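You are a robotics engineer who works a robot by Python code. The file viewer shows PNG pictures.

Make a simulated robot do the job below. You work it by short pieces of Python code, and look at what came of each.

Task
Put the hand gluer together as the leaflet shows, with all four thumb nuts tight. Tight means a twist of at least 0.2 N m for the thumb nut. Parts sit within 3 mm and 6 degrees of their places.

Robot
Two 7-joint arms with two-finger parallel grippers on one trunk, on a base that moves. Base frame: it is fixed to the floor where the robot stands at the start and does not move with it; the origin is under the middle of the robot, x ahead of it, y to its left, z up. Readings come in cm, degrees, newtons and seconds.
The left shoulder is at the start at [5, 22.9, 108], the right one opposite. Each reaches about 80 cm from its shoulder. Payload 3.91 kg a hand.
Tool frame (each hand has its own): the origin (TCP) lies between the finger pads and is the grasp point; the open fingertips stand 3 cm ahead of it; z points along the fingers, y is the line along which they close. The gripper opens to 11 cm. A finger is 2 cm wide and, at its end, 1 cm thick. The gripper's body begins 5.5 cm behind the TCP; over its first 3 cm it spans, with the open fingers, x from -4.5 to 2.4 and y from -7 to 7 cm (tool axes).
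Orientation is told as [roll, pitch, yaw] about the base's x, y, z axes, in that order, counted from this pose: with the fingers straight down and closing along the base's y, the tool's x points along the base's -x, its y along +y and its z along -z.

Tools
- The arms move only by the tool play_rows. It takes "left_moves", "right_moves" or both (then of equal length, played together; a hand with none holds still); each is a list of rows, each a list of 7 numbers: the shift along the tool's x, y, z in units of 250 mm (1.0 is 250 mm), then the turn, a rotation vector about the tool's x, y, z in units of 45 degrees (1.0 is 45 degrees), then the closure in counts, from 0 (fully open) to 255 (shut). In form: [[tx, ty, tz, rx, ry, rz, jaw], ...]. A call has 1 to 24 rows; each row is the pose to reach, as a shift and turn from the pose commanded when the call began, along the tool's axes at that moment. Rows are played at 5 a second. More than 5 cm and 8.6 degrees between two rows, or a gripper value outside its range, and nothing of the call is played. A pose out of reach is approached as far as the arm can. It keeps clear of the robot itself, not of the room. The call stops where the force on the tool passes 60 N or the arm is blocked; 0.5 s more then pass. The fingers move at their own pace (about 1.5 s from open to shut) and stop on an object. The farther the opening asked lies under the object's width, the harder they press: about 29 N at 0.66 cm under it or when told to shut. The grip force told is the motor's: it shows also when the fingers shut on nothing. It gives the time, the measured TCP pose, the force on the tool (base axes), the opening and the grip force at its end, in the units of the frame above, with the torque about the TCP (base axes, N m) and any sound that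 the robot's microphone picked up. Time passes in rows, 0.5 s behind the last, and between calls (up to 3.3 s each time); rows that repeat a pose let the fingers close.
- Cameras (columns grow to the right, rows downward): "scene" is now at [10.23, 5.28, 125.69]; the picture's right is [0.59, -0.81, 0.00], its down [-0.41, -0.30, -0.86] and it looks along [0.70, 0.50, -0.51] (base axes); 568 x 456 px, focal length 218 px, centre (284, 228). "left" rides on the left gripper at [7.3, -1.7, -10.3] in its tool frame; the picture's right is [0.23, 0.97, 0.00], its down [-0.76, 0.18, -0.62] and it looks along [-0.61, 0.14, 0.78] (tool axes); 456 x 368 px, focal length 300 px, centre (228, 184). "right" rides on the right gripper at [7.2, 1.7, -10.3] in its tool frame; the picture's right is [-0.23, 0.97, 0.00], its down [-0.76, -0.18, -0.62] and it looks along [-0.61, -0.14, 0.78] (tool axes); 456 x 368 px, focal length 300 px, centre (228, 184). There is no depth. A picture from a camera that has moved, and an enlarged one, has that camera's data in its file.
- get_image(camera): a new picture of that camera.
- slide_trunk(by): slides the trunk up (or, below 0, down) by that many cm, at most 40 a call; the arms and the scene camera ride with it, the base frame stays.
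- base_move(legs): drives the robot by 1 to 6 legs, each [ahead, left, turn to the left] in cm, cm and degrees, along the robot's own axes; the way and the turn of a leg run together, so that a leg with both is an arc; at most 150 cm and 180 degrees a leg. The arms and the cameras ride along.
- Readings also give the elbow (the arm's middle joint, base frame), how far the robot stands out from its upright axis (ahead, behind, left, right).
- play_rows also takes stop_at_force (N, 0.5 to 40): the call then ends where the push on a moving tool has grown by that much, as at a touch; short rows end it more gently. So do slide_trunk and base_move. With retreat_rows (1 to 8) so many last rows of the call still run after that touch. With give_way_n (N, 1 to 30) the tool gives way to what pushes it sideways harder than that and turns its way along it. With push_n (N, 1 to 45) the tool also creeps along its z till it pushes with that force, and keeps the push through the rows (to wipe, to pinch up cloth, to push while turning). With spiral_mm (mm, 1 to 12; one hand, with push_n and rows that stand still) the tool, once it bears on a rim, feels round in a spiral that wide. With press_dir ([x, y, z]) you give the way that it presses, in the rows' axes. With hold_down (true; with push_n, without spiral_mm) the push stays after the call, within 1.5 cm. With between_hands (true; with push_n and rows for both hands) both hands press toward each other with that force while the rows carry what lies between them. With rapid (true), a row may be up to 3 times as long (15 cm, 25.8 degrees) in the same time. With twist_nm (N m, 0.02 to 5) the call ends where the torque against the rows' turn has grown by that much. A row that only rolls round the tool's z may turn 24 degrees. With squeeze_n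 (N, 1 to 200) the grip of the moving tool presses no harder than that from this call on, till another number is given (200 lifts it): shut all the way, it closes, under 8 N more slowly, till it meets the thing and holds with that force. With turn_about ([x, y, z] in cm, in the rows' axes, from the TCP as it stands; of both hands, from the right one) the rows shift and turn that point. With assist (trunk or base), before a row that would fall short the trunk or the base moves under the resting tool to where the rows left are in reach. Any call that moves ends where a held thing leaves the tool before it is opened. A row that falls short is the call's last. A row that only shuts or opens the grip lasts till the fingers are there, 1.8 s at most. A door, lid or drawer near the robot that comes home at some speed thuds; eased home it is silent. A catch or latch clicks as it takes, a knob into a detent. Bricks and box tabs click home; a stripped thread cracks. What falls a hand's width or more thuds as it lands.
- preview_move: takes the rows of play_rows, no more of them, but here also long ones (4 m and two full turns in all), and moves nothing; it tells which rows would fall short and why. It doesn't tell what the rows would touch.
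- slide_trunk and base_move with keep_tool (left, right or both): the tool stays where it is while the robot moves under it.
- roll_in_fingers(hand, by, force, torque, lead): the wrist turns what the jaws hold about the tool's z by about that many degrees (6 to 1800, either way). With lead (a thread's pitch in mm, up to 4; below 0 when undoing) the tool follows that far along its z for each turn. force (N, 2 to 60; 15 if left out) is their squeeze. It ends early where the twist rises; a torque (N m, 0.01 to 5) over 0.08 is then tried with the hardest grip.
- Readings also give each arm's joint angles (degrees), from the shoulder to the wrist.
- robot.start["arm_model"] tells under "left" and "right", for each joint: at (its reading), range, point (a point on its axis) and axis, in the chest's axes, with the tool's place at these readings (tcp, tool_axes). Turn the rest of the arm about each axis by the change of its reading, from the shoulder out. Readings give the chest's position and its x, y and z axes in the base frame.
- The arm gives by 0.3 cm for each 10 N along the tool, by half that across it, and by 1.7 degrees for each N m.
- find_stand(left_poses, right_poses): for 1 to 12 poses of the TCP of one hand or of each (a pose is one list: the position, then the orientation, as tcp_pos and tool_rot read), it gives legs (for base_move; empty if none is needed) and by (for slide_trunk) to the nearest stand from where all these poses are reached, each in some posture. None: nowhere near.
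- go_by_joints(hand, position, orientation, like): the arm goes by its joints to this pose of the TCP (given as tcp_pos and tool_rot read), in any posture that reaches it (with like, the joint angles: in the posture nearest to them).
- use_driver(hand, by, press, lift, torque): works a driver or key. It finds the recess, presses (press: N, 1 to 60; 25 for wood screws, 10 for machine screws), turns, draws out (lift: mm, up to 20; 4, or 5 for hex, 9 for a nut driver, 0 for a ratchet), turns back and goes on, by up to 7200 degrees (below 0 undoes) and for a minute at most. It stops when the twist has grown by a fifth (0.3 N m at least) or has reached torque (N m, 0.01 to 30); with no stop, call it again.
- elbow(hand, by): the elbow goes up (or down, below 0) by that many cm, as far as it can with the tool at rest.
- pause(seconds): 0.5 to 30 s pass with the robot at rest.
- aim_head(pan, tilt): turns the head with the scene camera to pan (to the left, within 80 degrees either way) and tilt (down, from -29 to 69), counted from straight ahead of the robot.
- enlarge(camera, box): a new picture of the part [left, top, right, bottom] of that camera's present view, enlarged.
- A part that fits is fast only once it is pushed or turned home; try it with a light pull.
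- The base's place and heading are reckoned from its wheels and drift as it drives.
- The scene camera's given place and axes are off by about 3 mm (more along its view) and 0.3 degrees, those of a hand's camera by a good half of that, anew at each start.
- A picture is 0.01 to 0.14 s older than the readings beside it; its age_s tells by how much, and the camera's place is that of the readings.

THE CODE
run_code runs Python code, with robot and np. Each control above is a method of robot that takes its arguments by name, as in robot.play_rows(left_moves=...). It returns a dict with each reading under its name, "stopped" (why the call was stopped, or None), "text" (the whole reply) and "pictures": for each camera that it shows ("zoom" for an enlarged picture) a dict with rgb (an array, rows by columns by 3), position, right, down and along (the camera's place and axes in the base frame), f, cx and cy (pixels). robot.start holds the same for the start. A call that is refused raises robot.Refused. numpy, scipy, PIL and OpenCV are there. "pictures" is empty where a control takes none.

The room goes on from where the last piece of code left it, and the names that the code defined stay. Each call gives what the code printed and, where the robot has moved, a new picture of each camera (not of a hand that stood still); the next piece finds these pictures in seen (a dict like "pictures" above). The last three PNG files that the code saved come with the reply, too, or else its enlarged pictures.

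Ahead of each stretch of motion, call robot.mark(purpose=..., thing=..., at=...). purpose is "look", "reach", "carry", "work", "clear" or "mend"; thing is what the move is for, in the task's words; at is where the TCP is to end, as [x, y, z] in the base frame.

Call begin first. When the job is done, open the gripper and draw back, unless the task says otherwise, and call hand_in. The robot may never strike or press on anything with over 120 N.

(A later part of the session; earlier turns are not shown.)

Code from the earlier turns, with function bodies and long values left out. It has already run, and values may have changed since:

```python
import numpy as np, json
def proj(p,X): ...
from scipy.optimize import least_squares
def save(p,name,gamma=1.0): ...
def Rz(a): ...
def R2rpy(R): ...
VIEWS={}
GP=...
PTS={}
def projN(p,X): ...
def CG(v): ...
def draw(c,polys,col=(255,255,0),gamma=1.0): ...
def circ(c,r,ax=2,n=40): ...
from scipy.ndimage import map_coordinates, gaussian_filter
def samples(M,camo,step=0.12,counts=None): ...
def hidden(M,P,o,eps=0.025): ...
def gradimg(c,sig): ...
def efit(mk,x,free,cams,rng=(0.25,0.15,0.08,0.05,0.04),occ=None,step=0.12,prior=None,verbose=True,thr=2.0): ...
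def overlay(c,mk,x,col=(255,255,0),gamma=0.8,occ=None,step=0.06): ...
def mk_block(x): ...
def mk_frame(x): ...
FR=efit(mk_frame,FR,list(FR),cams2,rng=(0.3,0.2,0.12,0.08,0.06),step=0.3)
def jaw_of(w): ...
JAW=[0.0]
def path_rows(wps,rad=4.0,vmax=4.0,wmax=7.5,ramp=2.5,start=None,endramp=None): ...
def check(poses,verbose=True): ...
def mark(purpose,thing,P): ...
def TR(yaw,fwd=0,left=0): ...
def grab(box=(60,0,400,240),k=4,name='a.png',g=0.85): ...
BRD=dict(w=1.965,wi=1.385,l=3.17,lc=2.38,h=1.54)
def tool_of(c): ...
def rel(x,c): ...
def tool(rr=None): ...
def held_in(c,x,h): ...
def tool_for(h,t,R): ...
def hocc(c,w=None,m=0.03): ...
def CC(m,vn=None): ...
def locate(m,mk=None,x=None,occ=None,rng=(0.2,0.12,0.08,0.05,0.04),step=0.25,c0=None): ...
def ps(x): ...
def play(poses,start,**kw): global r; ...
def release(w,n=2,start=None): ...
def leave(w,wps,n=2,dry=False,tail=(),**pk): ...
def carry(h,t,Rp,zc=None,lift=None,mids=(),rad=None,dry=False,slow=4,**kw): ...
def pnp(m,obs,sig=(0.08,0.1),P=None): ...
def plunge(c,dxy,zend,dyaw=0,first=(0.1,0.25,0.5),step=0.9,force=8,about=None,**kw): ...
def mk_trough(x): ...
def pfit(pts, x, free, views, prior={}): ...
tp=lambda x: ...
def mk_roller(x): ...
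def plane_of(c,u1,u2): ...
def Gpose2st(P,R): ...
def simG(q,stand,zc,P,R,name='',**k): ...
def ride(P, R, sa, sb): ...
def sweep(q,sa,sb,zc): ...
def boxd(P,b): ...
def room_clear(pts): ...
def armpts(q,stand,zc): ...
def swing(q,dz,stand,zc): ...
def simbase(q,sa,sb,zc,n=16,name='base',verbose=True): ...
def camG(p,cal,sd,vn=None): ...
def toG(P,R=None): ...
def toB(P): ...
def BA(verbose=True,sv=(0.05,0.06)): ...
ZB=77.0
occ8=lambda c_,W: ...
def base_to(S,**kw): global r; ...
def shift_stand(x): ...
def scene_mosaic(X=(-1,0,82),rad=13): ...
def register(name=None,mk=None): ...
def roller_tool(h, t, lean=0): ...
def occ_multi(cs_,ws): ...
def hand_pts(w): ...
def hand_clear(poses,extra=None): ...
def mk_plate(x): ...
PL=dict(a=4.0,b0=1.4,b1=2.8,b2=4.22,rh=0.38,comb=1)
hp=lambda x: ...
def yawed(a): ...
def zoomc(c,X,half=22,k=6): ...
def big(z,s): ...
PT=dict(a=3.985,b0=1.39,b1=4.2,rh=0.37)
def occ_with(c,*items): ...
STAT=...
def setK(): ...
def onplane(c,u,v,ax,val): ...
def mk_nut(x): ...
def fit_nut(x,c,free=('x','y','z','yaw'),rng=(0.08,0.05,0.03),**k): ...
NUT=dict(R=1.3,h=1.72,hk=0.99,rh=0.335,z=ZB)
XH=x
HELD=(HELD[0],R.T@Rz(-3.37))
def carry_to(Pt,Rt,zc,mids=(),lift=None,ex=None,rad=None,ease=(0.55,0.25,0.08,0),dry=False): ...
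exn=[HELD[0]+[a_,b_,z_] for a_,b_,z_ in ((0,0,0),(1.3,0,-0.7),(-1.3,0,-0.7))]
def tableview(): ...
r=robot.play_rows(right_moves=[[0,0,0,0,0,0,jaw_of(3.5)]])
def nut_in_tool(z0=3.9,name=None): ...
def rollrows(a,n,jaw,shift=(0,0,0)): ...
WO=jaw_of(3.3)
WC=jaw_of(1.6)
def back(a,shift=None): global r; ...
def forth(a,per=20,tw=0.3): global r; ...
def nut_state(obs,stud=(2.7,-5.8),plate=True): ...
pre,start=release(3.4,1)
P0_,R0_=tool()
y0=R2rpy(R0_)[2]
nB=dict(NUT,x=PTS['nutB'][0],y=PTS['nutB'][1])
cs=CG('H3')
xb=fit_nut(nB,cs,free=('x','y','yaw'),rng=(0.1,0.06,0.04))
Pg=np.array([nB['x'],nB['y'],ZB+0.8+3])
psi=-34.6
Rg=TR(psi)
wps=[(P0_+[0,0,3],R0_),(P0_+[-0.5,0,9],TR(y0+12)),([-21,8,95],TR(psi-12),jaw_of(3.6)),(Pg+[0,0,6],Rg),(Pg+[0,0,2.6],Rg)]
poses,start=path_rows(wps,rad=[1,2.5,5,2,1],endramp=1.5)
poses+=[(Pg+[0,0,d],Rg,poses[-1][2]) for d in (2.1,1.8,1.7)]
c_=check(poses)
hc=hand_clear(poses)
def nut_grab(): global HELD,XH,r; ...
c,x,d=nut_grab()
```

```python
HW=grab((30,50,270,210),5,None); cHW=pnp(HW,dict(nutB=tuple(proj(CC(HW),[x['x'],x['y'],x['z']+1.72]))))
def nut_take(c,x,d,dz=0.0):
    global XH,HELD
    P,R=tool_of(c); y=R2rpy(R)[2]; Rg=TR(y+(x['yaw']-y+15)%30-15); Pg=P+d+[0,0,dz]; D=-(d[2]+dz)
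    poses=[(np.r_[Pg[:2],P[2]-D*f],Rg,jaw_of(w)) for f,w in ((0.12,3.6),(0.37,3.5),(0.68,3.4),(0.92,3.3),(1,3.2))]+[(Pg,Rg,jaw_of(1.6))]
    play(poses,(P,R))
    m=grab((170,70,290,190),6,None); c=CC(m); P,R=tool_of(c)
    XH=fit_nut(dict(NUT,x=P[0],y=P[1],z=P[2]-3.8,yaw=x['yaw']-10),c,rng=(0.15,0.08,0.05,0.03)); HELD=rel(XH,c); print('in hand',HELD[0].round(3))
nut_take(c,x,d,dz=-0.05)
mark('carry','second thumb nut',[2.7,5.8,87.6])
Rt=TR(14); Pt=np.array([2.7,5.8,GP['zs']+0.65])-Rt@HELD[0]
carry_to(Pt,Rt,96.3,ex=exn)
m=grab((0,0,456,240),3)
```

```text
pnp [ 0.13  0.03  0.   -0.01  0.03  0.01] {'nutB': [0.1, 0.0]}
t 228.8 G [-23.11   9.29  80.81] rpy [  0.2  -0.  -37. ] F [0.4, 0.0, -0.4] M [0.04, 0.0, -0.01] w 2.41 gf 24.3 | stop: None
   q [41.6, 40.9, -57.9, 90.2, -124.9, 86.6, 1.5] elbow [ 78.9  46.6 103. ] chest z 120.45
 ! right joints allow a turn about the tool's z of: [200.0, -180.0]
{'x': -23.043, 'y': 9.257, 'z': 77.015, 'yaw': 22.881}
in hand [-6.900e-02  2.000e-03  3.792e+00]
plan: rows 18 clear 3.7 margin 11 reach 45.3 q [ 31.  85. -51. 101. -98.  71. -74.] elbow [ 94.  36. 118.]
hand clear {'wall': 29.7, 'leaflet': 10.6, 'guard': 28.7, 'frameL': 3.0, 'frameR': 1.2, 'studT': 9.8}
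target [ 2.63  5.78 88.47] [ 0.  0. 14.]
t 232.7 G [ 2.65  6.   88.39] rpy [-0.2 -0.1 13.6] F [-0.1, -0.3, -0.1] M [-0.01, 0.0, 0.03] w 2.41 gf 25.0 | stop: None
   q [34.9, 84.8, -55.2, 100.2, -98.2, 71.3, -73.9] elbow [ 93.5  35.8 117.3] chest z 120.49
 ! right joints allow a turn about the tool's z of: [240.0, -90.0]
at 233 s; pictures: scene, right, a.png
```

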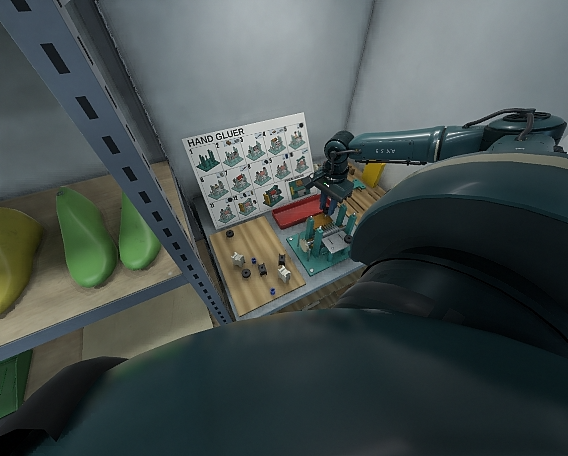

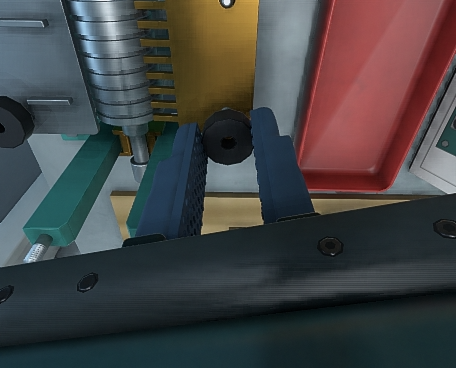

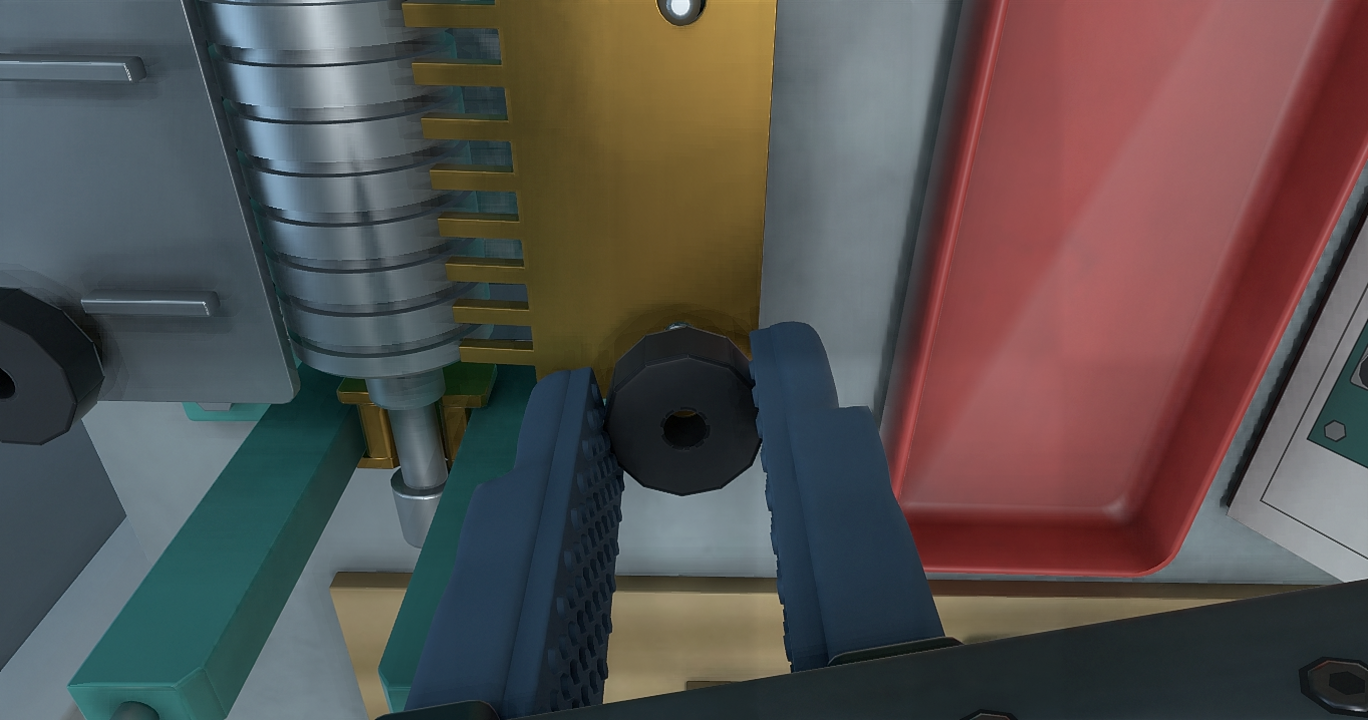

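```python
c=pnp(m,dict(cL=(681,6))); xh=held_in(c,XH,HELD); print(ps(xh))
STAT.append((dict(occc=[((2.7,-5.8,0),2,1.4,83.3,85.1)]),{}))
oc=occ_with(c,(dict(occc=[((0,0,0),2,1.4,0,1.8)]),xh),*STAT)
c2=locate(m,c0=c,occ=oc,rng=(0.12,0.08,0.05,0.04),step=0.1); print(ps(held_in(c2,XH,HELD)), proj(c2,PTS['cL']))
xp=efit(mk_plate,dict(PL,a=3.985,rh=0.37,x=0,y=5.8,z=83.28,rx=-2,ry=0,yaw=180),['x','y','z','rx','yaw'],[c2],rng=(0.15,0.08,0.04,0.02),step=0.08,occ=occ_with(c,(dict(occc=[((0,0,0),2,1.4,0,1.8)]),xh)))
xt=efit(mk_plate,dict(PT,b1=4.21,x=0,y=-5.8,z=83.28,rx=0,ry=0,yaw=0),['x','y','z','yaw'],[c2],rng=(0.15,0.08,0.04,0.02),step=0.08,occ=occ_with(c,STAT[-1]))
save(overlay(overlay(c2,mk_frame,FR,occ=oc,step=0.1),mk_plate,xp,(255,0,0),1),'a.png')
```

```text
pnp [-0.12 -0.   -0.    0.   -0.02 -0.01] {'cL': [-0.1, -0.0]}
{'x': 2.719, 'y': 5.88, 'z': 84.601, 'rx': -0.254, 'ry': 0.405, 'yaw': 73.516}
{'x': 0.029, 'y': -0.134, 'z': 84.931, 'rx': 0.427, 'ry': 0.474, 'yaw': 0.567} n 276 med 0.24
{'x': 2.752, 'y': 5.985, 'z': 84.647, 'rx': -0.832, 'ry': 0.675, 'yaw': 72.946} [670.43172324   2.67095218]
{'x': -0.045, 'y': 5.932, 'z': 83.366, 'rx': -5.162, 'yaw': 179.683} n 279 med 0.70
{'x': 0.034, 'y': -5.709, 'z': 83.194, 'yaw': -1.272} n 121 med 0.33
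at 233 s; pictures: a.png
```

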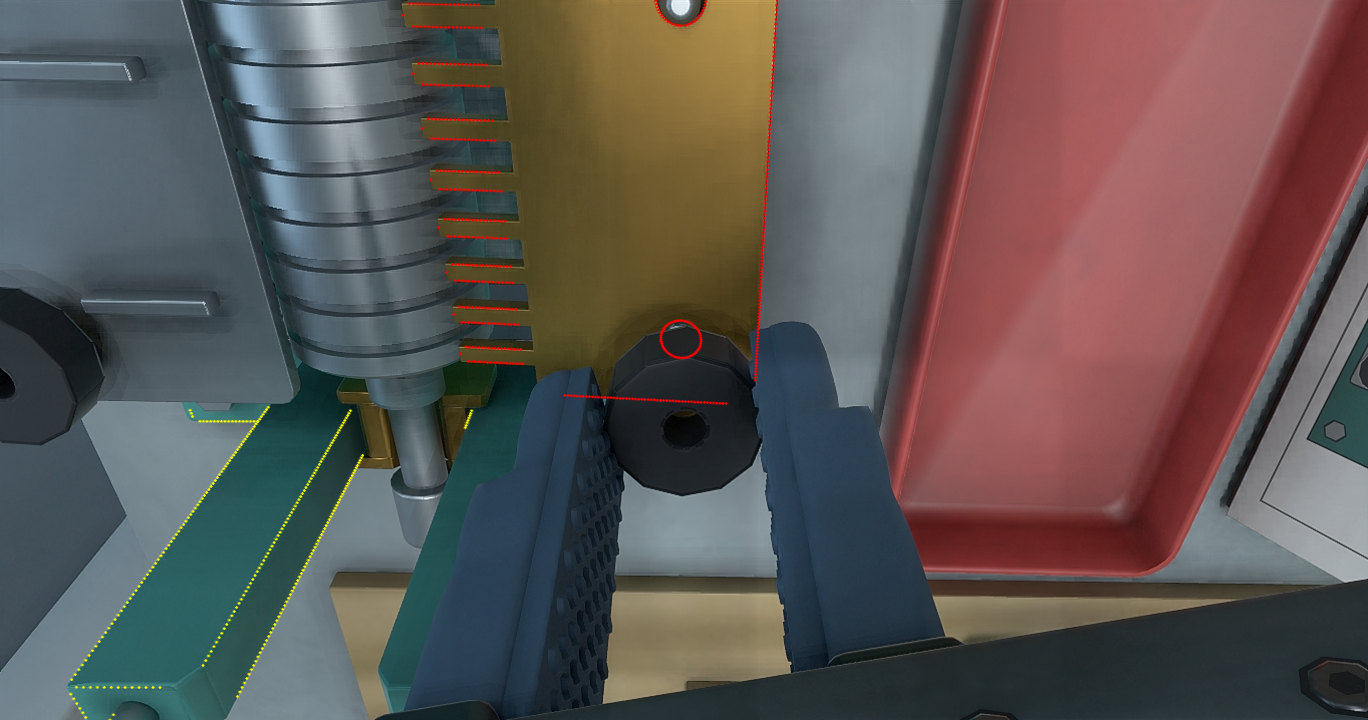

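```python
def edge_data(c,M,occ,rg,step=0.12,thr=2.0):
    P,Tn,cn=samples(M,c['position'],step); vis=~hidden(M,P,c['position'])
    if occ is not None: vis&=~occ(c,P)
    u=projN(c,P); tu=projN(c,P+0.01*Tn)-u; L=np.linalg.norm(tu,axis=1); dep=(P-c['position'])@c['along']; ppc=c['f']/np.median(dep[dep>1])
    vis&=L>0.002*ppc; nrm=np.c_[-tu[:,1],tu[:,0]]/np.maximum(L,1e-9)[:,None]
    h,w=c['rgb'].shape[:2]; N=max(2.0,rg*ppc); vis&=(u[:,0]>N+3)&(u[:,0]<w-N-3)&(u[:,1]>N+3)&(u[:,1]<h-N-3)&(dep>1); idx=np.where(vis)[0]
    img=gradimg(c,1.0); s=np.arange(-N-1,N+1.01,0.5); pts=u[idx,None,:]+s[None,:,None]*nrm[idx,None,:]-0.5; tg=np.c_[nrm[idx,1],-nrm[idx,0]]
    prof=sum(np.stack([map_coordinates(img[...,k],[pts[...,1]+d*tg[:,1:2],pts[...,0]+d*tg[:,0:1]],order=1,mode='nearest') for k in range(3)],-1) for d in (-1.5,0,1.5))/3
    g=np.linalg.norm(prof[:,2:]-prof[:,:-2],axis=2); s2=s[1:-1]; pk=np.zeros_like(g,bool); pk[:,1:-1]=(g[:,1:-1]>=g[:,:-2])&(g[:,1:-1]>g[:,2:])
    sc=np.where(pk,np.sqrt(g)*np.exp(-0.5*(s2/(0.8*N))**2),0); j=sc.argmax(1); gm=g[np.arange(len(j)),j]; ok=(sc.max(1)>0)&(gm>thr); idx=idx[ok]
    return P[idx],u[idx]+s2[j][ok,None]*nrm[idx],nrm[idx],np.sqrt(np.minimum(gm[ok],12)/12),ppc
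def loc(m,obs={},items=(),M=None,rng=(0.15,0.1,0.06,0.04),sig=(0.09,0.1),ew=0.2):
    ns=list(obs); X=np.array([PTS[n] for n in ns]).reshape(-1,3); U=np.array([obs[n] for n in ns]).reshape(-1,2); v=np.zeros(6); M=M or mk_frame(FR); sg=np.r_[[sig[0]]*3,[sig[1]]*3]
    if ns: v=least_squares(lambda v:np.r_[(projN(CC(m,v),X)-U).ravel()/0.8,v/sg],v).x
    for rg in rng:
        c=CC(m,v); P,ut,nr,wg,ppc=edge_data(c,M,occ_with(c,*items,*STAT),rg)
        def res(v):
            c=CC(m,v); e=((projN(c,P)-ut)*nr).sum(1)*wg/max(1.0,0.25*rg*ppc); e=np.sign(e)*np.sqrt(np.log1p(e*e))*ew
            return np.r_[e,(projN(c,X)-U).ravel()/0.8 if ns else [],v/sg]
        v=least_squares(res,v,max_nfev=15).x
    c=CC(m,v); print('loc',v.round(2),'edges',len(P),'med %.2f'%np.median(np.abs(((projN(c,P)-ut)*nr).sum(1))),{n:e.round(1).tolist() for n,e in zip(ns,projN(c,X)-U)} if ns else ''); return c
nutocc=lambda xh:(dict(occc=[((0,0,0),2,1.4,0,1.8)]),xh)
c=loc(m,dict(cL=(681,6)),[nutocc(xh)]); xh=held_in(c,XH,HELD); print(ps(xh))
Z=zoomc(c,[2.4,5.8,83.3],10); save(draw(big(Z,5),[circ([2.7,5.8,83.3],0.37),circ([2.7,5.8,83.3],0.3)],gamma=0.7),'a.png')
```

```text
loc [-0.11  0.01 -0.02 -0.01  0.02 -0.11] edges 230 med 0.67 {'cL': [-0.5, -0.2]}
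{'x': 2.719, 'y': 5.897, 'z': 84.619, 'rx': -0.273, 'ry': 0.433, 'yaw': 73.62}
at 233 s; pictures: a.png
```

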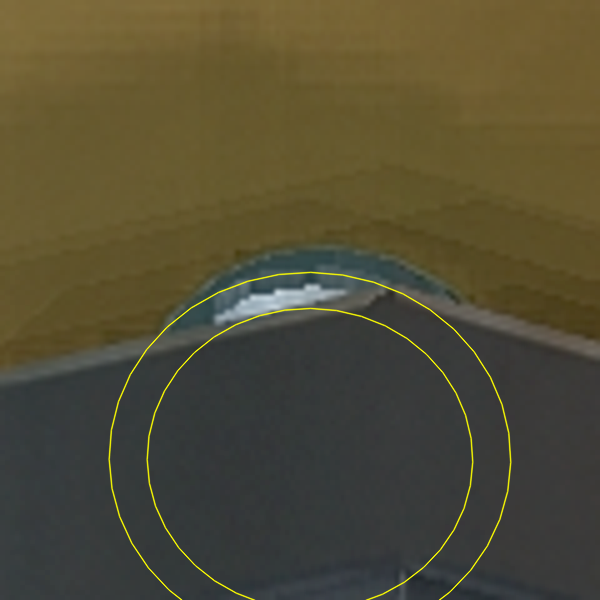

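```python
z0=tool_of(c)[0][2]
plunge(c,(-0.02,-0.095),z0-(xh['z']-83.45),first=(0.05,0.2,0.4),step=0.16,force=3)
m=grab((0,0,456,240),3); print(ps(held_in(CC(m),XH,HELD)))
```

```text
plan: rows 8 clear 4.5 margin 43 reach 42.3 q [ 34.  84. -56. 100. -99.  70. -73.] elbow [ 93.  36. 117.]
t 234.9 G [ 2.69  5.75 87.45] rpy [-0.3 -0.1 13.7] F [1.0, -0.6, 0.1] M [0.0, -0.01, -0.04] w 2.41 gf 24.2 | stop: stopped in row 8 (right hand): the force on the tool changed by as much as was asked; the commanded pose now lies on the row's line, as far along as the tool got
   q [34.1, 84.2, -55.7, 99.7, -98.9, 70.1, -73.7] elbow [ 93.5  36.2 116.9] chest z 120.49
 ! right joints allow a turn about the tool's z of: [240.0, -90.0]
 ! stopped in row 8 (right hand): the force on the tool changed by as much as was asked; the commanded pose now lies on the row's line, as far along as the tool got
{'x': 2.767, 'y': 5.748, 'z': 83.66, 'rx': -0.326, 'ry': 0.395, 'yaw': 73.62}
at 235 s; pictures: scene, right, a.png
```

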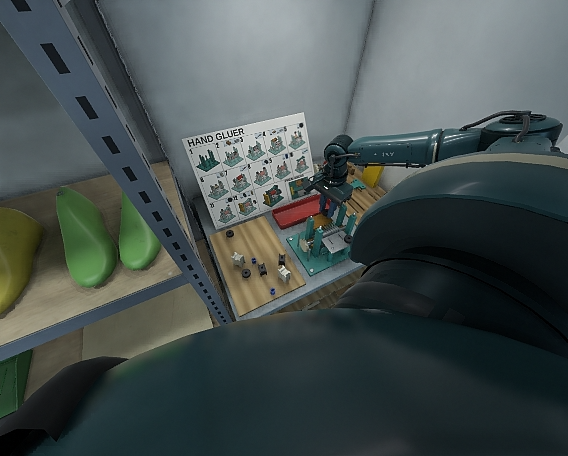

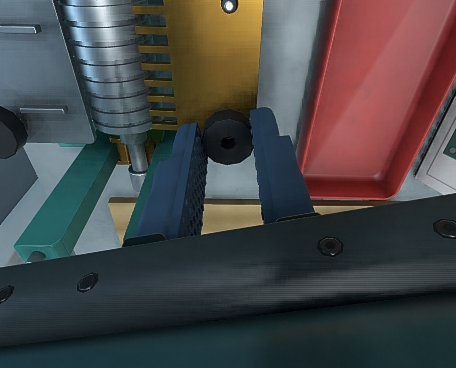

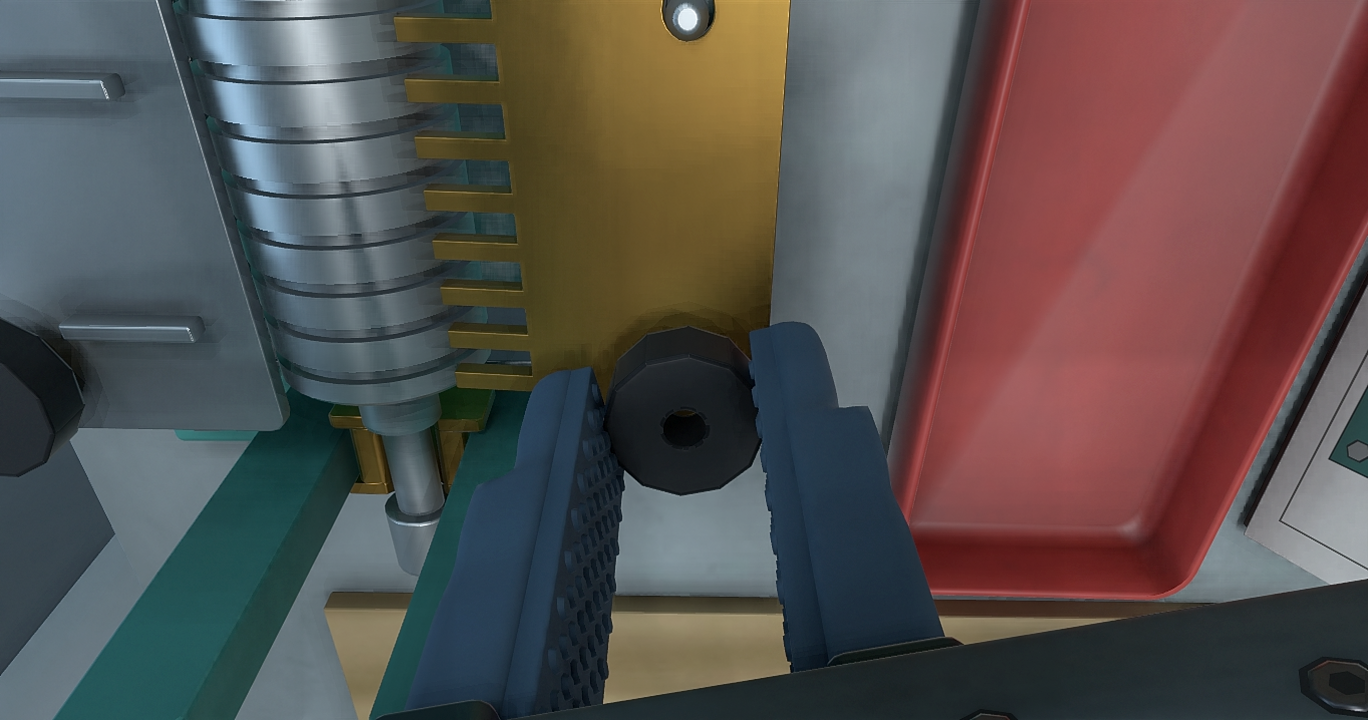

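```python
mark('work','second thumb nut',[2.7,5.8,87.1])
def forth(a,per=24,tw=0.3,press=0.0):
    global r
    y0=r['right_tool_rot'][2]; rows=rollrows(a,int(np.ceil(a/per-1e-6)),WC,shift=(0,0,press))
    if press: rows=[[0,0,press/25,0,0,0,WC]]+rows
    r=robot.play_rows(right_moves=rows,twist_nm=tw)
    d=(y0-r['right_tool_rot'][2])%360; d=d-360 if d>340 else d
    print('t',r['time'],'turned %.0f'%d,'F',r['right_force'],'M',r['right_moment'],'w',r['right_width'],'z',r['right_tcp_pos'][2],'|',r['stopped']); return d
def back(a,shift=None):
    global r
    s=[0,0,0] if shift is None else list(np.array(shift)/25)
    n=int(np.ceil(a/23.95)); rows=[s+[0,0,0,WO]]+[s+[0,0,-a*(i+1)/n/45,WO] for i in range(n)]; rows+=[rows[-1][:6]+[WC]]
    r=robot.play_rows(right_moves=[[float(v) for v in w] for w in rows]); JAW[0]=WC
A=119.5
d=forth(A,per=20,press=0.05)
h,dy=nut_in_tool(3.8)
# the tool's axis goes to the stud: undo the in-hand offset, seen from the turned tool
off0=Rz(-A)@np.array([HELD[0][0],HELD[0][1],0])
back(A,shift=[off0[0],off0[1],0]); d=forth(A,press=0.03)
back(A); d=forth(A,press=0.03)
h,dy=nut_in_tool(3.8,'a.png')
```

```text
t 236.7 turned 119 F [4.3, 1.5, 0.0] M [0.07, -0.09, 0.01] w 2.4 z 87.44 | None
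{'x': 2.64, 'y': 5.746, 'z': 83.571, 'yaw': 12.785}
nut in tool [-0.068  0.014  3.798] flats off -1.5
t 240.7 turned 120 F [-0.5, 0.6, 0.4] M [0.01, -0.02, 0.02] w 2.47 z 87.45 | None
t 244.9 turned 120 F [0.3, -0.4, 0.7] M [-0.04, 0.04, 0.04] w 2.39 z 87.32 | None
{'x': 2.655, 'y': 5.701, 'z': 83.522, 'yaw': 12.615}
nut in tool [2.900e-02 3.000e-03 3.758e+00] flats off -1.6
at 245 s; pictures: scene, right, a.png
```

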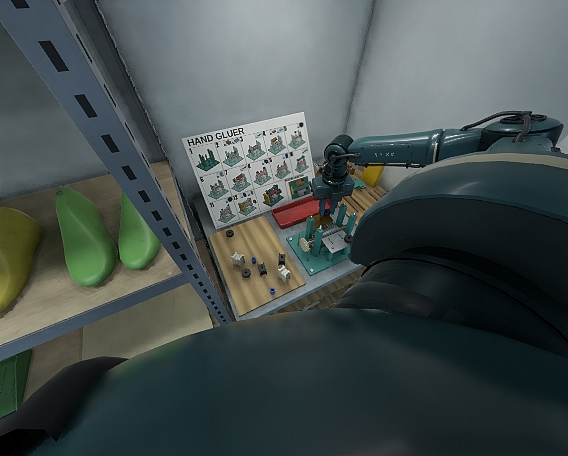

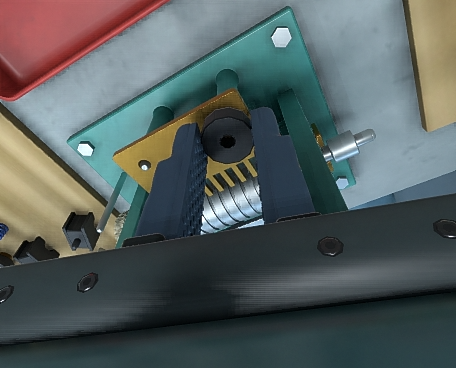

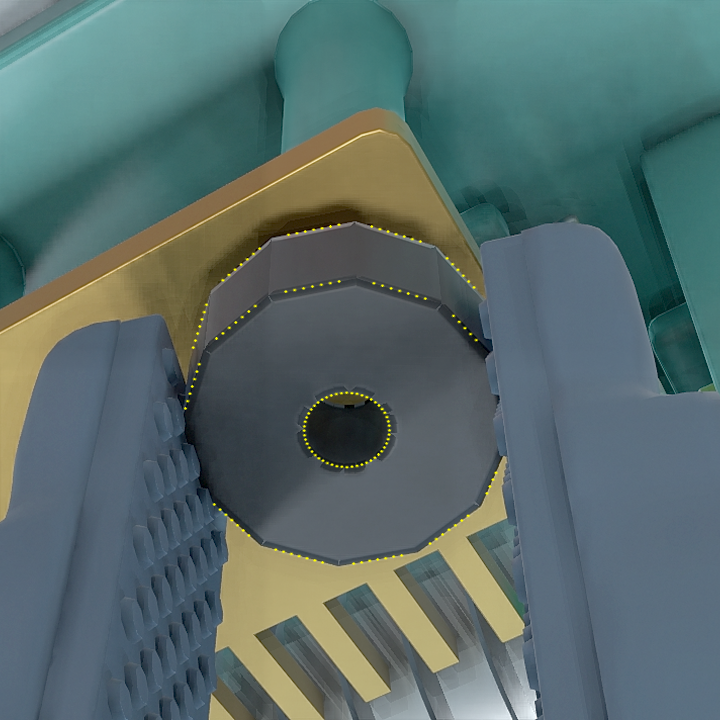

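```python
import inspect
print(tool())
print(r['text'])
```

```text
(array([ 2.63296737,  5.67507406, 87.2797854 ]), array([[ 2.71654855e-01,  9.62390401e-01,  2.89062819e-03],
       [ 9.62394679e-01, -2.71654704e-01, -4.52121161e-04],
       [ 3.50135679e-04,  2.90474609e-03, -9.99995720e-01]]))
time: 244.9
left_tcp_pos: [7.22, 36.96, 126.81]
left_tool_rot: [0.0, 0.0, 94.1]
left_force: [0.3, 0.8, -0.4]
left_moment: [0.02, -0.03, 0.01]
left_width: 11.0
left_grip_force: 0.0
left_joint angles: [-4.7, 114.7, 39.3, 108.6, 126.5, -110.5, 35.3]
left_elbow: [-5.83, 12.57, 134.25]
right_tcp_pos: [90.48, 47.6, 87.32]
right_tool_rot: [0.2, -0.1, -116.3]
right_force: [0.3, -0.4, 0.7]
right_moment: [-0.04, 0.04, 0.04]
right_width: 2.39
right_grip_force: 24.1
right_joint angles: [32.7, 84.2, -54.2, 99.8, -99.0, 70.1, 45.7]
right_elbow: [98.17, 20.31, 116.75]
right joints allow a turn about the tool's z of: [120.0, -210.0]
trunk travel left (down, up): [-42.5, 7.8]
robot x, y, heading: [44.98, 8.61, 94.1]
stands out: [44.1, 29.5, 57.7, 59.2]
chest position: [45.09, 8.35, 120.39]
chest axes: [[-0.0685, 0.9976, 0.0], [-0.9976, -0.0685, 0.0], [0.0, 0.0, 1.0]]
head pan, tilt: [-41.9, 49.9]
at 245 s; pictures: none, as the robot has not moved
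```

```python
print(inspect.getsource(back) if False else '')
mark('work','thumb nut on the comb stud',[2.7,5.8,87.2])
tot2=360
for i in range(6):
    back(A); d=forth(A,press=0.03); tot2+=d
    if r['stopped']: break
print(tot2)
nut_in_tool(3.9,'a.png')
```

```text
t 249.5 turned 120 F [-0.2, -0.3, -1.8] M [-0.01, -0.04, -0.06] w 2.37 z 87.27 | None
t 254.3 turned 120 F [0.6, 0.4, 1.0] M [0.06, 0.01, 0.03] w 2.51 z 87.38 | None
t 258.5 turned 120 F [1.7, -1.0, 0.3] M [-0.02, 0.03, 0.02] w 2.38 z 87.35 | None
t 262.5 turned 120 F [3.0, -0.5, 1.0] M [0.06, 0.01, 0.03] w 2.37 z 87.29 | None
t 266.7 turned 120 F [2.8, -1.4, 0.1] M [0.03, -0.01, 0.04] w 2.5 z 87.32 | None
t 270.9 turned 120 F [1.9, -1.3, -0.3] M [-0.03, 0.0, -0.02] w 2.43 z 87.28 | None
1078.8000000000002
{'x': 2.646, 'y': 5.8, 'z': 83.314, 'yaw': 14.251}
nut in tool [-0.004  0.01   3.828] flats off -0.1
at 271 s; pictures: scene, a.png
```

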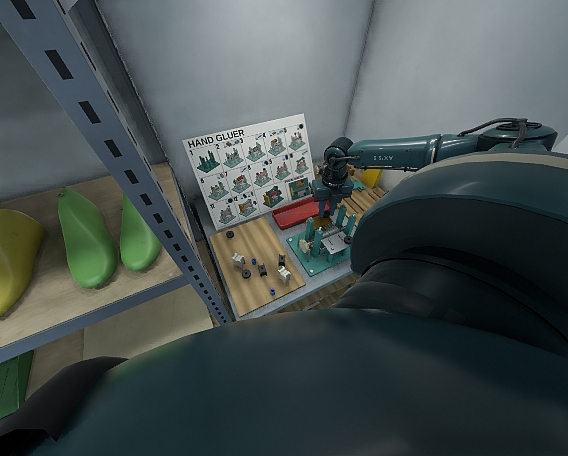

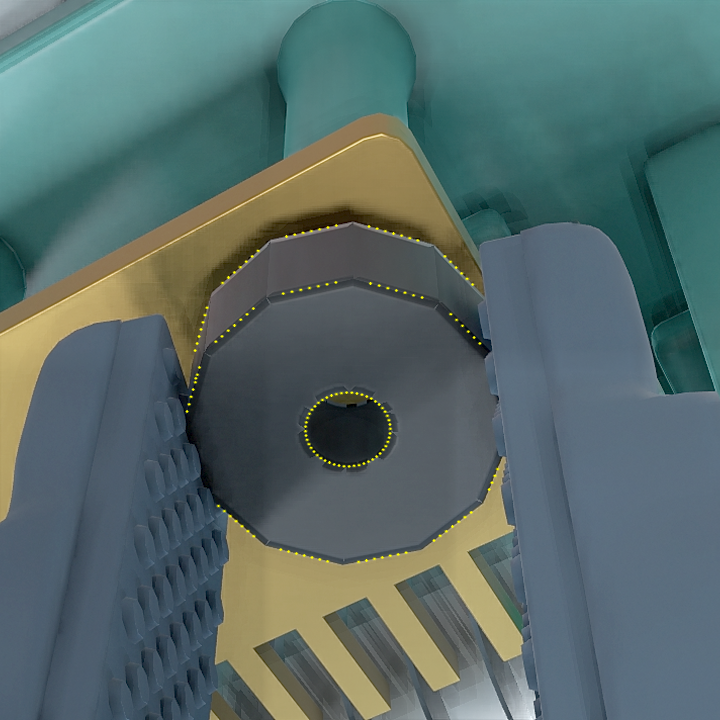

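```python
for i in range(5):
    back(A); d=forth(A,per=15,press=0.02 if i<2 else 0); tot2+=d
    if r['stopped']: break
print(tot2)
nut_in_tool(3.9,'a.png')
```

```text
t 275.5 turned 120 F [3.1, 0.4, 0.3] M [0.01, -0.05, 0.04] w 2.4 z 87.2 | None
t 280.3 turned 120 F [2.2, 1.9, -0.1] M [-0.07, -0.05, 0.02] w 2.47 z 87.12 | None
t 284.8 turned 120 F [0.4, -0.3, 0.1] M [-0.01, -0.03, 0.09] w 2.35 z 87.18 | None
t 291.0 turned 119 F [2.2, -1.7, 1.5] M [0.01, -0.04, 0.12] w 2.34 z 87.17 | None
t 295.3 turned 43 F [0.0, -0.6, 1.1] M [-0.03, -0.01, -0.15] w 2.36 z 87.2 | stopped in row 4 (right hand): the torque grew by the amount asked; the commanded pose is now the measured one
1600.9
{'x': 2.707, 'y': 5.726, 'z': 83.256, 'yaw': 8.228}
nut in tool [-0.073  0.01   3.899] flats off 7.7
at 295 s; pictures: scene, right, a.png
```

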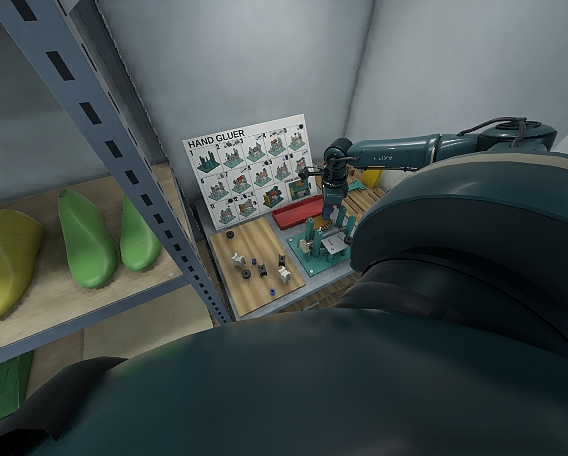

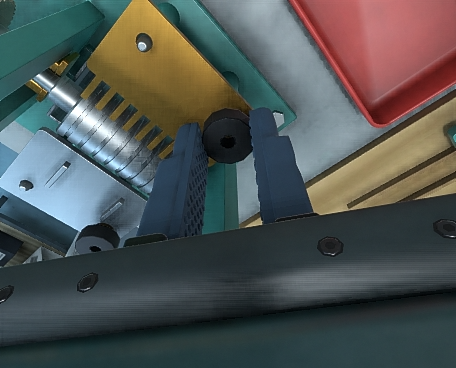

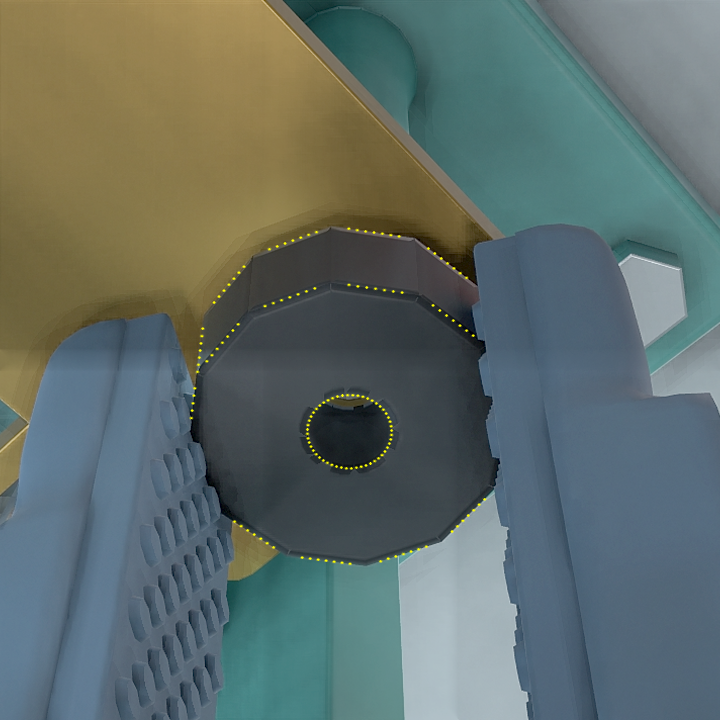

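```python
rows=rollrows(30,4,WC); rows+= [rows[-1]]*3
r=robot.play_rows(right_moves=rows,twist_nm=0.55)
print(r['text'][:1200])
nut_in_tool(3.9,'a.png')
```

```text
time: 297.6
left_tcp_pos: [7.23, 36.97, 126.8]
left_tool_rot: [0.0, 0.0, 94.1]
left_force: [0.2, -0.7, 0.9]
left_mean force: [0.02, -0.01, 0.09]
left_moment: [0.01, 0.0, 0.0]
left_width: 11.0
left_grip_force: 0.0
left_joint angles: [-4.8, 113.9, 38.9, 109.7, 125.9, -109.9, 35.7]
left_elbow: [-6.07, 12.31, 134.57]
right_tcp_pos: [90.63, 47.73, 87.2]
right_tool_rot: [0.0, 0.1, -69.2]
right_force: [1.0, 0.6, 0.7]
right_mean force: [0.36, 0.25, 0.4]
right_moment: [0.0, -0.03, 0.18]
right_width: 2.35
right_grip_force: 27.6
right_joint angles: [24.6, 82.7, -46.0, 99.0, -100.5, 70.2, -1.7]
right_elbow: [97.98, 20.41, 116.69]
right joints allow a turn about the tool's z of: [170.0, -170.0]
trunk travel left (down, up): [-43.0, 7.3]
robot x, y, heading: [44.98, 8.61, 94.1]
stands out: [46.2, 29.5, 57.9, 59.2]
chest position: [45.11, 8.35, 120.96]
chest axes: [[-0.0685, 0.9977, -0.0001], [-0.9977, -0.0685, 0.0001], [0.0001, 0.0001, 1.0]]
head pan, tilt: [-41.9, 49.9]
{'x': 2.544, 'y': 5.77, 'z': 83.164, 'yaw': 10.211}
nut in tool [-0.082  0.006  3.889] flats off 8.8
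at 298 s; pictures: scene, right, a.png
```

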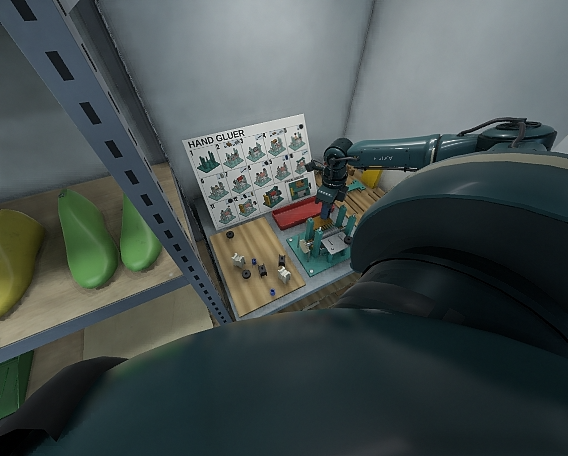

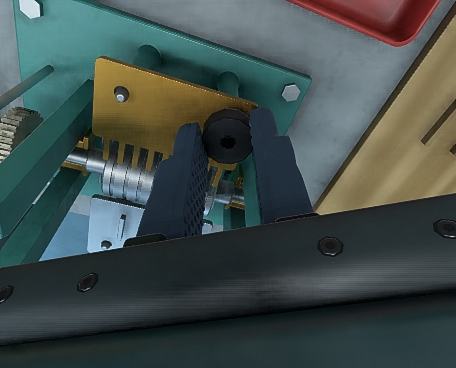

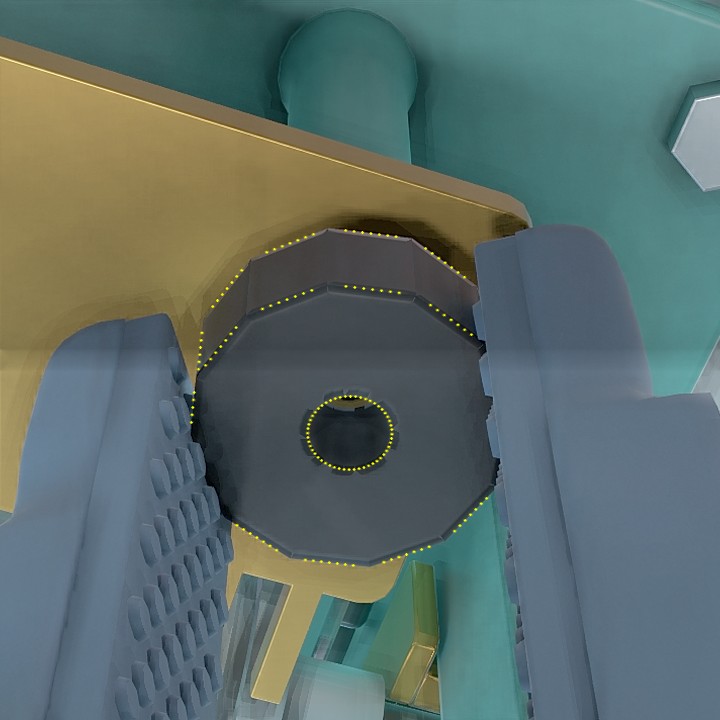

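```python
def turn_hold(a,n,tw=0.5):
    global r
    rows=rollrows(a,n,WC); rows+= [rows[-1]]*2
    r=robot.play_rows(right_moves=rows,twist_nm=tw)
    print('t',r['time'],r['right_tool_rot'],'F',r['right_force'],'M',r['right_moment'],'w',r['right_width'],r['stopped'])
turn_hold(46.5,4,0.3); tot2+=76
nut_in_tool(3.9,'a.png')
for i in range(3):
    g=robot.get_image(camera='right'); print(g.get('right_moment'))
```

```text
t 298.7 [0.0, 0.1, -87.7] F [0.5, 1.9, -1.1] M [0.05, 0.0, -0.27] w 2.35 stopped in row 3 (right hand): the torque grew by the amount asked; the commanded pose is now the measured one
{'x': 2.791, 'y': 5.817, 'z': 83.369, 'yaw': 19.956}
nut in tool [-0.09   0.007  3.884] flats off 6.9
None
None
None
at 299 s; pictures: scene, right, a.png
```

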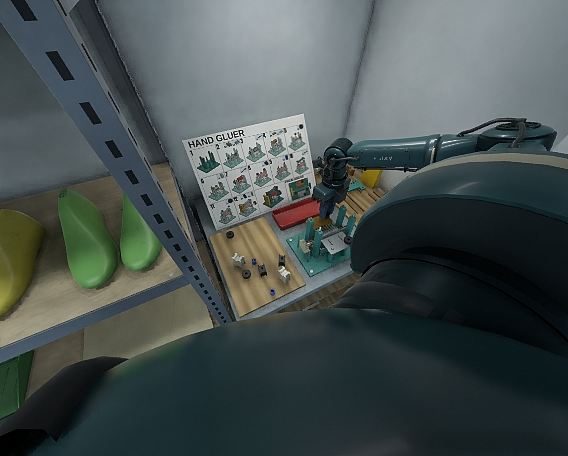

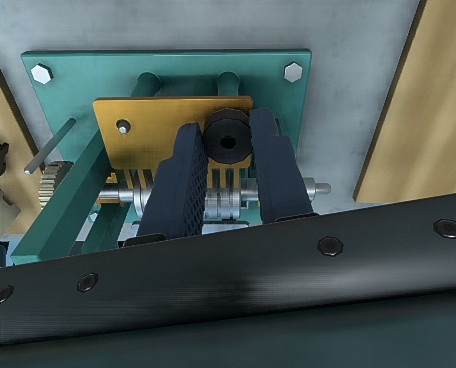

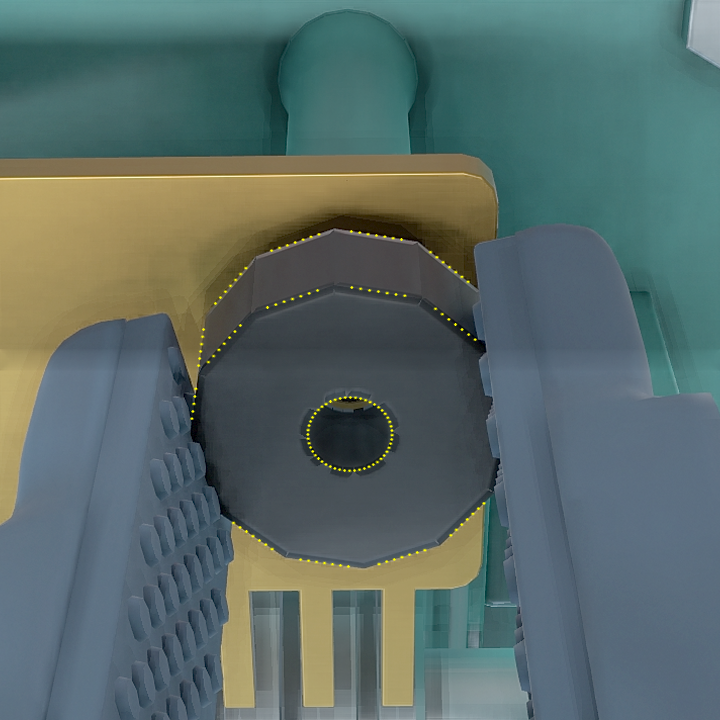

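```python
turn_hold(28,4,1.0)
nut_in_tool(3.9,'a.png')
```

```text
t 300.3 [0.1, 0.2, -114.3] F [1.0, -0.7, 0.9] M [-0.03, 0.0, 0.33] w 2.45 None
{'x': 2.729, 'y': 5.792, 'z': 83.211, 'yaw': 37.748}
nut in tool [-0.093  0.007  3.872] flats off -8.5
at 300 s; pictures: scene, right, a.png
```

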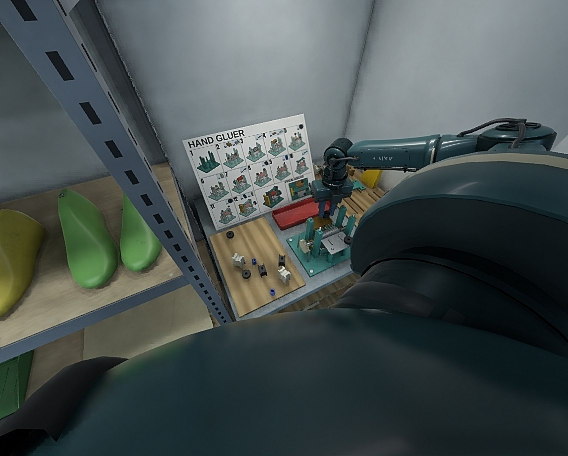

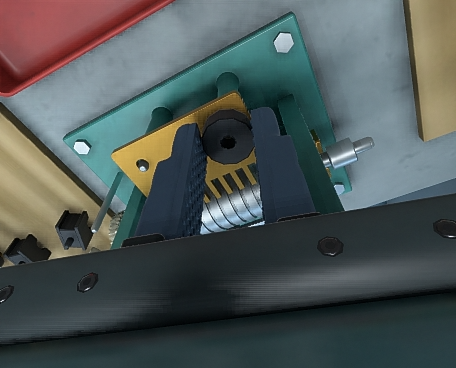

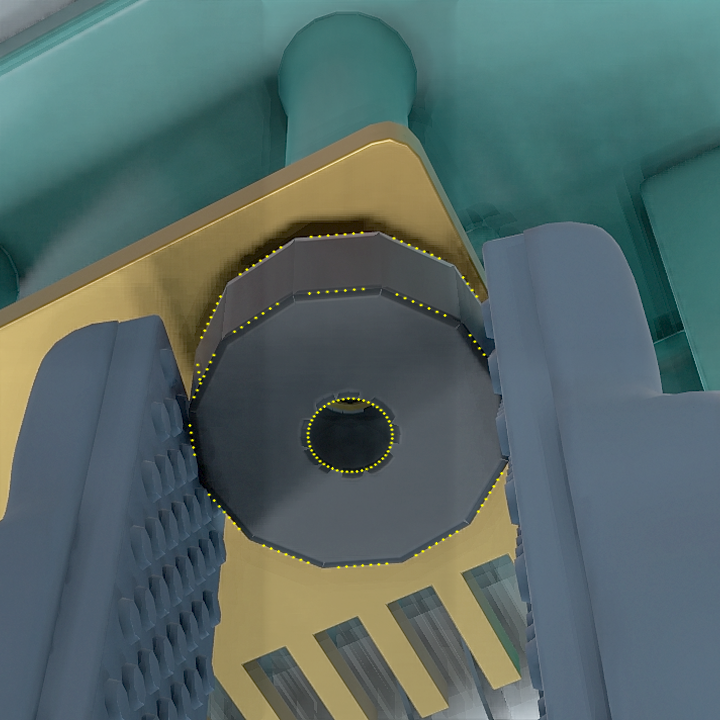

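```python
print(list(VIEWS)); 
for v in VIEWS:
    c_=CG(v); print(v,c_['position'].round(1),c_['along'].round(2),c_['rgb'].shape,round(c_['f']))
print(cHW['position'],cHW['along'],cHW['rgb'].shape,cHW['f'])
print(mk_block(dict(BRD,nw=0.5,nd=0.6,nb=0.5)))
save(HW,'a.png',0.9)
import types
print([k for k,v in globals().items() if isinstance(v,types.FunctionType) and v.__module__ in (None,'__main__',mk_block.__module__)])
```

```text
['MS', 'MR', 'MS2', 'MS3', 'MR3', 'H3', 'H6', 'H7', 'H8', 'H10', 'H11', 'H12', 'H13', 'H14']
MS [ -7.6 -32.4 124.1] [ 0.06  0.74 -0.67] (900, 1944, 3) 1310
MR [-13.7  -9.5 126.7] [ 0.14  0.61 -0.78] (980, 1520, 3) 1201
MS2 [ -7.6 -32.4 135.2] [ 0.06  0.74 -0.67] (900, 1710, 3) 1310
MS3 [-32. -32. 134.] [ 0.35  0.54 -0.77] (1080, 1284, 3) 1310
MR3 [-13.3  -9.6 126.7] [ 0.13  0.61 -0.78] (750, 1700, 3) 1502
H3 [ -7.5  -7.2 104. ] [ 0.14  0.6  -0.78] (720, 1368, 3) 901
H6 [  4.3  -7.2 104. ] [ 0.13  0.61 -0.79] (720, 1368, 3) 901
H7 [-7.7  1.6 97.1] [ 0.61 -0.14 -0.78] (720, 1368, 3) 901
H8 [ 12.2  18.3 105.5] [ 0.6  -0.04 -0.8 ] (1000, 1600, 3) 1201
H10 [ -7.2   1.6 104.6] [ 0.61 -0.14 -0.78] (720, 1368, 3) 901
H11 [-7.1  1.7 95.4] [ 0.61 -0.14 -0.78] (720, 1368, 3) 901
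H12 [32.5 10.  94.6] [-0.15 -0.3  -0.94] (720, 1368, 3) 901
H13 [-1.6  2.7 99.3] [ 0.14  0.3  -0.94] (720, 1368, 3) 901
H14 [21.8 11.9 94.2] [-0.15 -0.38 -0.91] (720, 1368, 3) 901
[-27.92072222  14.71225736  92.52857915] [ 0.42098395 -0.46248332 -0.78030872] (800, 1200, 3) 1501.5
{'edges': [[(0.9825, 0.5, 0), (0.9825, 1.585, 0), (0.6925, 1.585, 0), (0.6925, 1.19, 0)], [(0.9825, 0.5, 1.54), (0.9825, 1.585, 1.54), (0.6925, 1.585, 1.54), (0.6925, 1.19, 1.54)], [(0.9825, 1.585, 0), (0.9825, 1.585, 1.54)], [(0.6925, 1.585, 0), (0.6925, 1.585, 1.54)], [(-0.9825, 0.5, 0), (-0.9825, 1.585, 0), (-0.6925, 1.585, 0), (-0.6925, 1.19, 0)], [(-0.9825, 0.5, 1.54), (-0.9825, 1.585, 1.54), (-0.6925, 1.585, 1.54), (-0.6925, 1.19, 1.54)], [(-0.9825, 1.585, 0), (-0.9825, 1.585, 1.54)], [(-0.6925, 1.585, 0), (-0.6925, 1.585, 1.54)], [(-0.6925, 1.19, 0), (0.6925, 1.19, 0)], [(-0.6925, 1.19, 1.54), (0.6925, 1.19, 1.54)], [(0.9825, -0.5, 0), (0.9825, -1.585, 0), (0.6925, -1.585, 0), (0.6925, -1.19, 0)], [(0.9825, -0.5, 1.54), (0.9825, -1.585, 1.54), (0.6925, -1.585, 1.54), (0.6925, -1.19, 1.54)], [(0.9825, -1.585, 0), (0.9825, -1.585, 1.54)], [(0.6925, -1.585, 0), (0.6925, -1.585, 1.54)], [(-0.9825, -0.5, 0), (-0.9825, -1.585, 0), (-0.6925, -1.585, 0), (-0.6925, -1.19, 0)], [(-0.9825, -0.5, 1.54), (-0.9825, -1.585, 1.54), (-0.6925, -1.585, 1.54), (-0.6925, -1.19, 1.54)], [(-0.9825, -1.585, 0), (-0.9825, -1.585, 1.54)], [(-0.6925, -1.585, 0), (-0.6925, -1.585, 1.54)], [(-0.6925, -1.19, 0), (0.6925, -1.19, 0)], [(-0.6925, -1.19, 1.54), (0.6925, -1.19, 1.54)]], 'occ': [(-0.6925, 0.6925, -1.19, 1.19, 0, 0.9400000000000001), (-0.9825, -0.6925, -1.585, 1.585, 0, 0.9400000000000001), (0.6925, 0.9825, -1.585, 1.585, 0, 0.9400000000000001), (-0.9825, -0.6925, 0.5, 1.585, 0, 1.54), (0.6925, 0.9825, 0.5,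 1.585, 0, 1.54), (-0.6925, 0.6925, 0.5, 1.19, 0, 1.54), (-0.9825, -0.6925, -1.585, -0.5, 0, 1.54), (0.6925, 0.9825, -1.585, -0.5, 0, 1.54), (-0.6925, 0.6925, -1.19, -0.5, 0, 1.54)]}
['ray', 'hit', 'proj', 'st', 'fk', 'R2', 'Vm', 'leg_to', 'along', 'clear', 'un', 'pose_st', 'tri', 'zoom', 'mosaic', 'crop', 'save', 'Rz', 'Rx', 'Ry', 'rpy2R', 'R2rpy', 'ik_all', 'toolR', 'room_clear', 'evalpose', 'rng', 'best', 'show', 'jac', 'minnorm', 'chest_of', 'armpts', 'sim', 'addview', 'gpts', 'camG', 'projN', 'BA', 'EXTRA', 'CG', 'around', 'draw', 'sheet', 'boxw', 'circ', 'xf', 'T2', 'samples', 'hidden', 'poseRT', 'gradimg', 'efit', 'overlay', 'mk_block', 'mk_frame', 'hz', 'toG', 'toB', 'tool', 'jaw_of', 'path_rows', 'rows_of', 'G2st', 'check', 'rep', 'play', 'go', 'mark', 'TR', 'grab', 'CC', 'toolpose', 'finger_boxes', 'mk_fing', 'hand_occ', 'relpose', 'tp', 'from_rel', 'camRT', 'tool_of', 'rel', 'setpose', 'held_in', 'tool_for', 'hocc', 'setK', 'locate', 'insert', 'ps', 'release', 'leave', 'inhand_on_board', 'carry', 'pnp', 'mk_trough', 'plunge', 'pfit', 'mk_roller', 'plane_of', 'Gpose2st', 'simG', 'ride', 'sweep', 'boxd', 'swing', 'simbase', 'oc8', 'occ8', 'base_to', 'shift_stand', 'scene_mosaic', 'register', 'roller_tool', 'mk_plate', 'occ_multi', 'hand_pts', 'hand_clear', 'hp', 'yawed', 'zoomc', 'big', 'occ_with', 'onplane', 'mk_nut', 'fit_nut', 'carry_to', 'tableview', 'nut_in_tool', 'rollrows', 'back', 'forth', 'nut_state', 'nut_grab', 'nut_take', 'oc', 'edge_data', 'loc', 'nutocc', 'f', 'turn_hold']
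at 300 s; pictures: a.png
```

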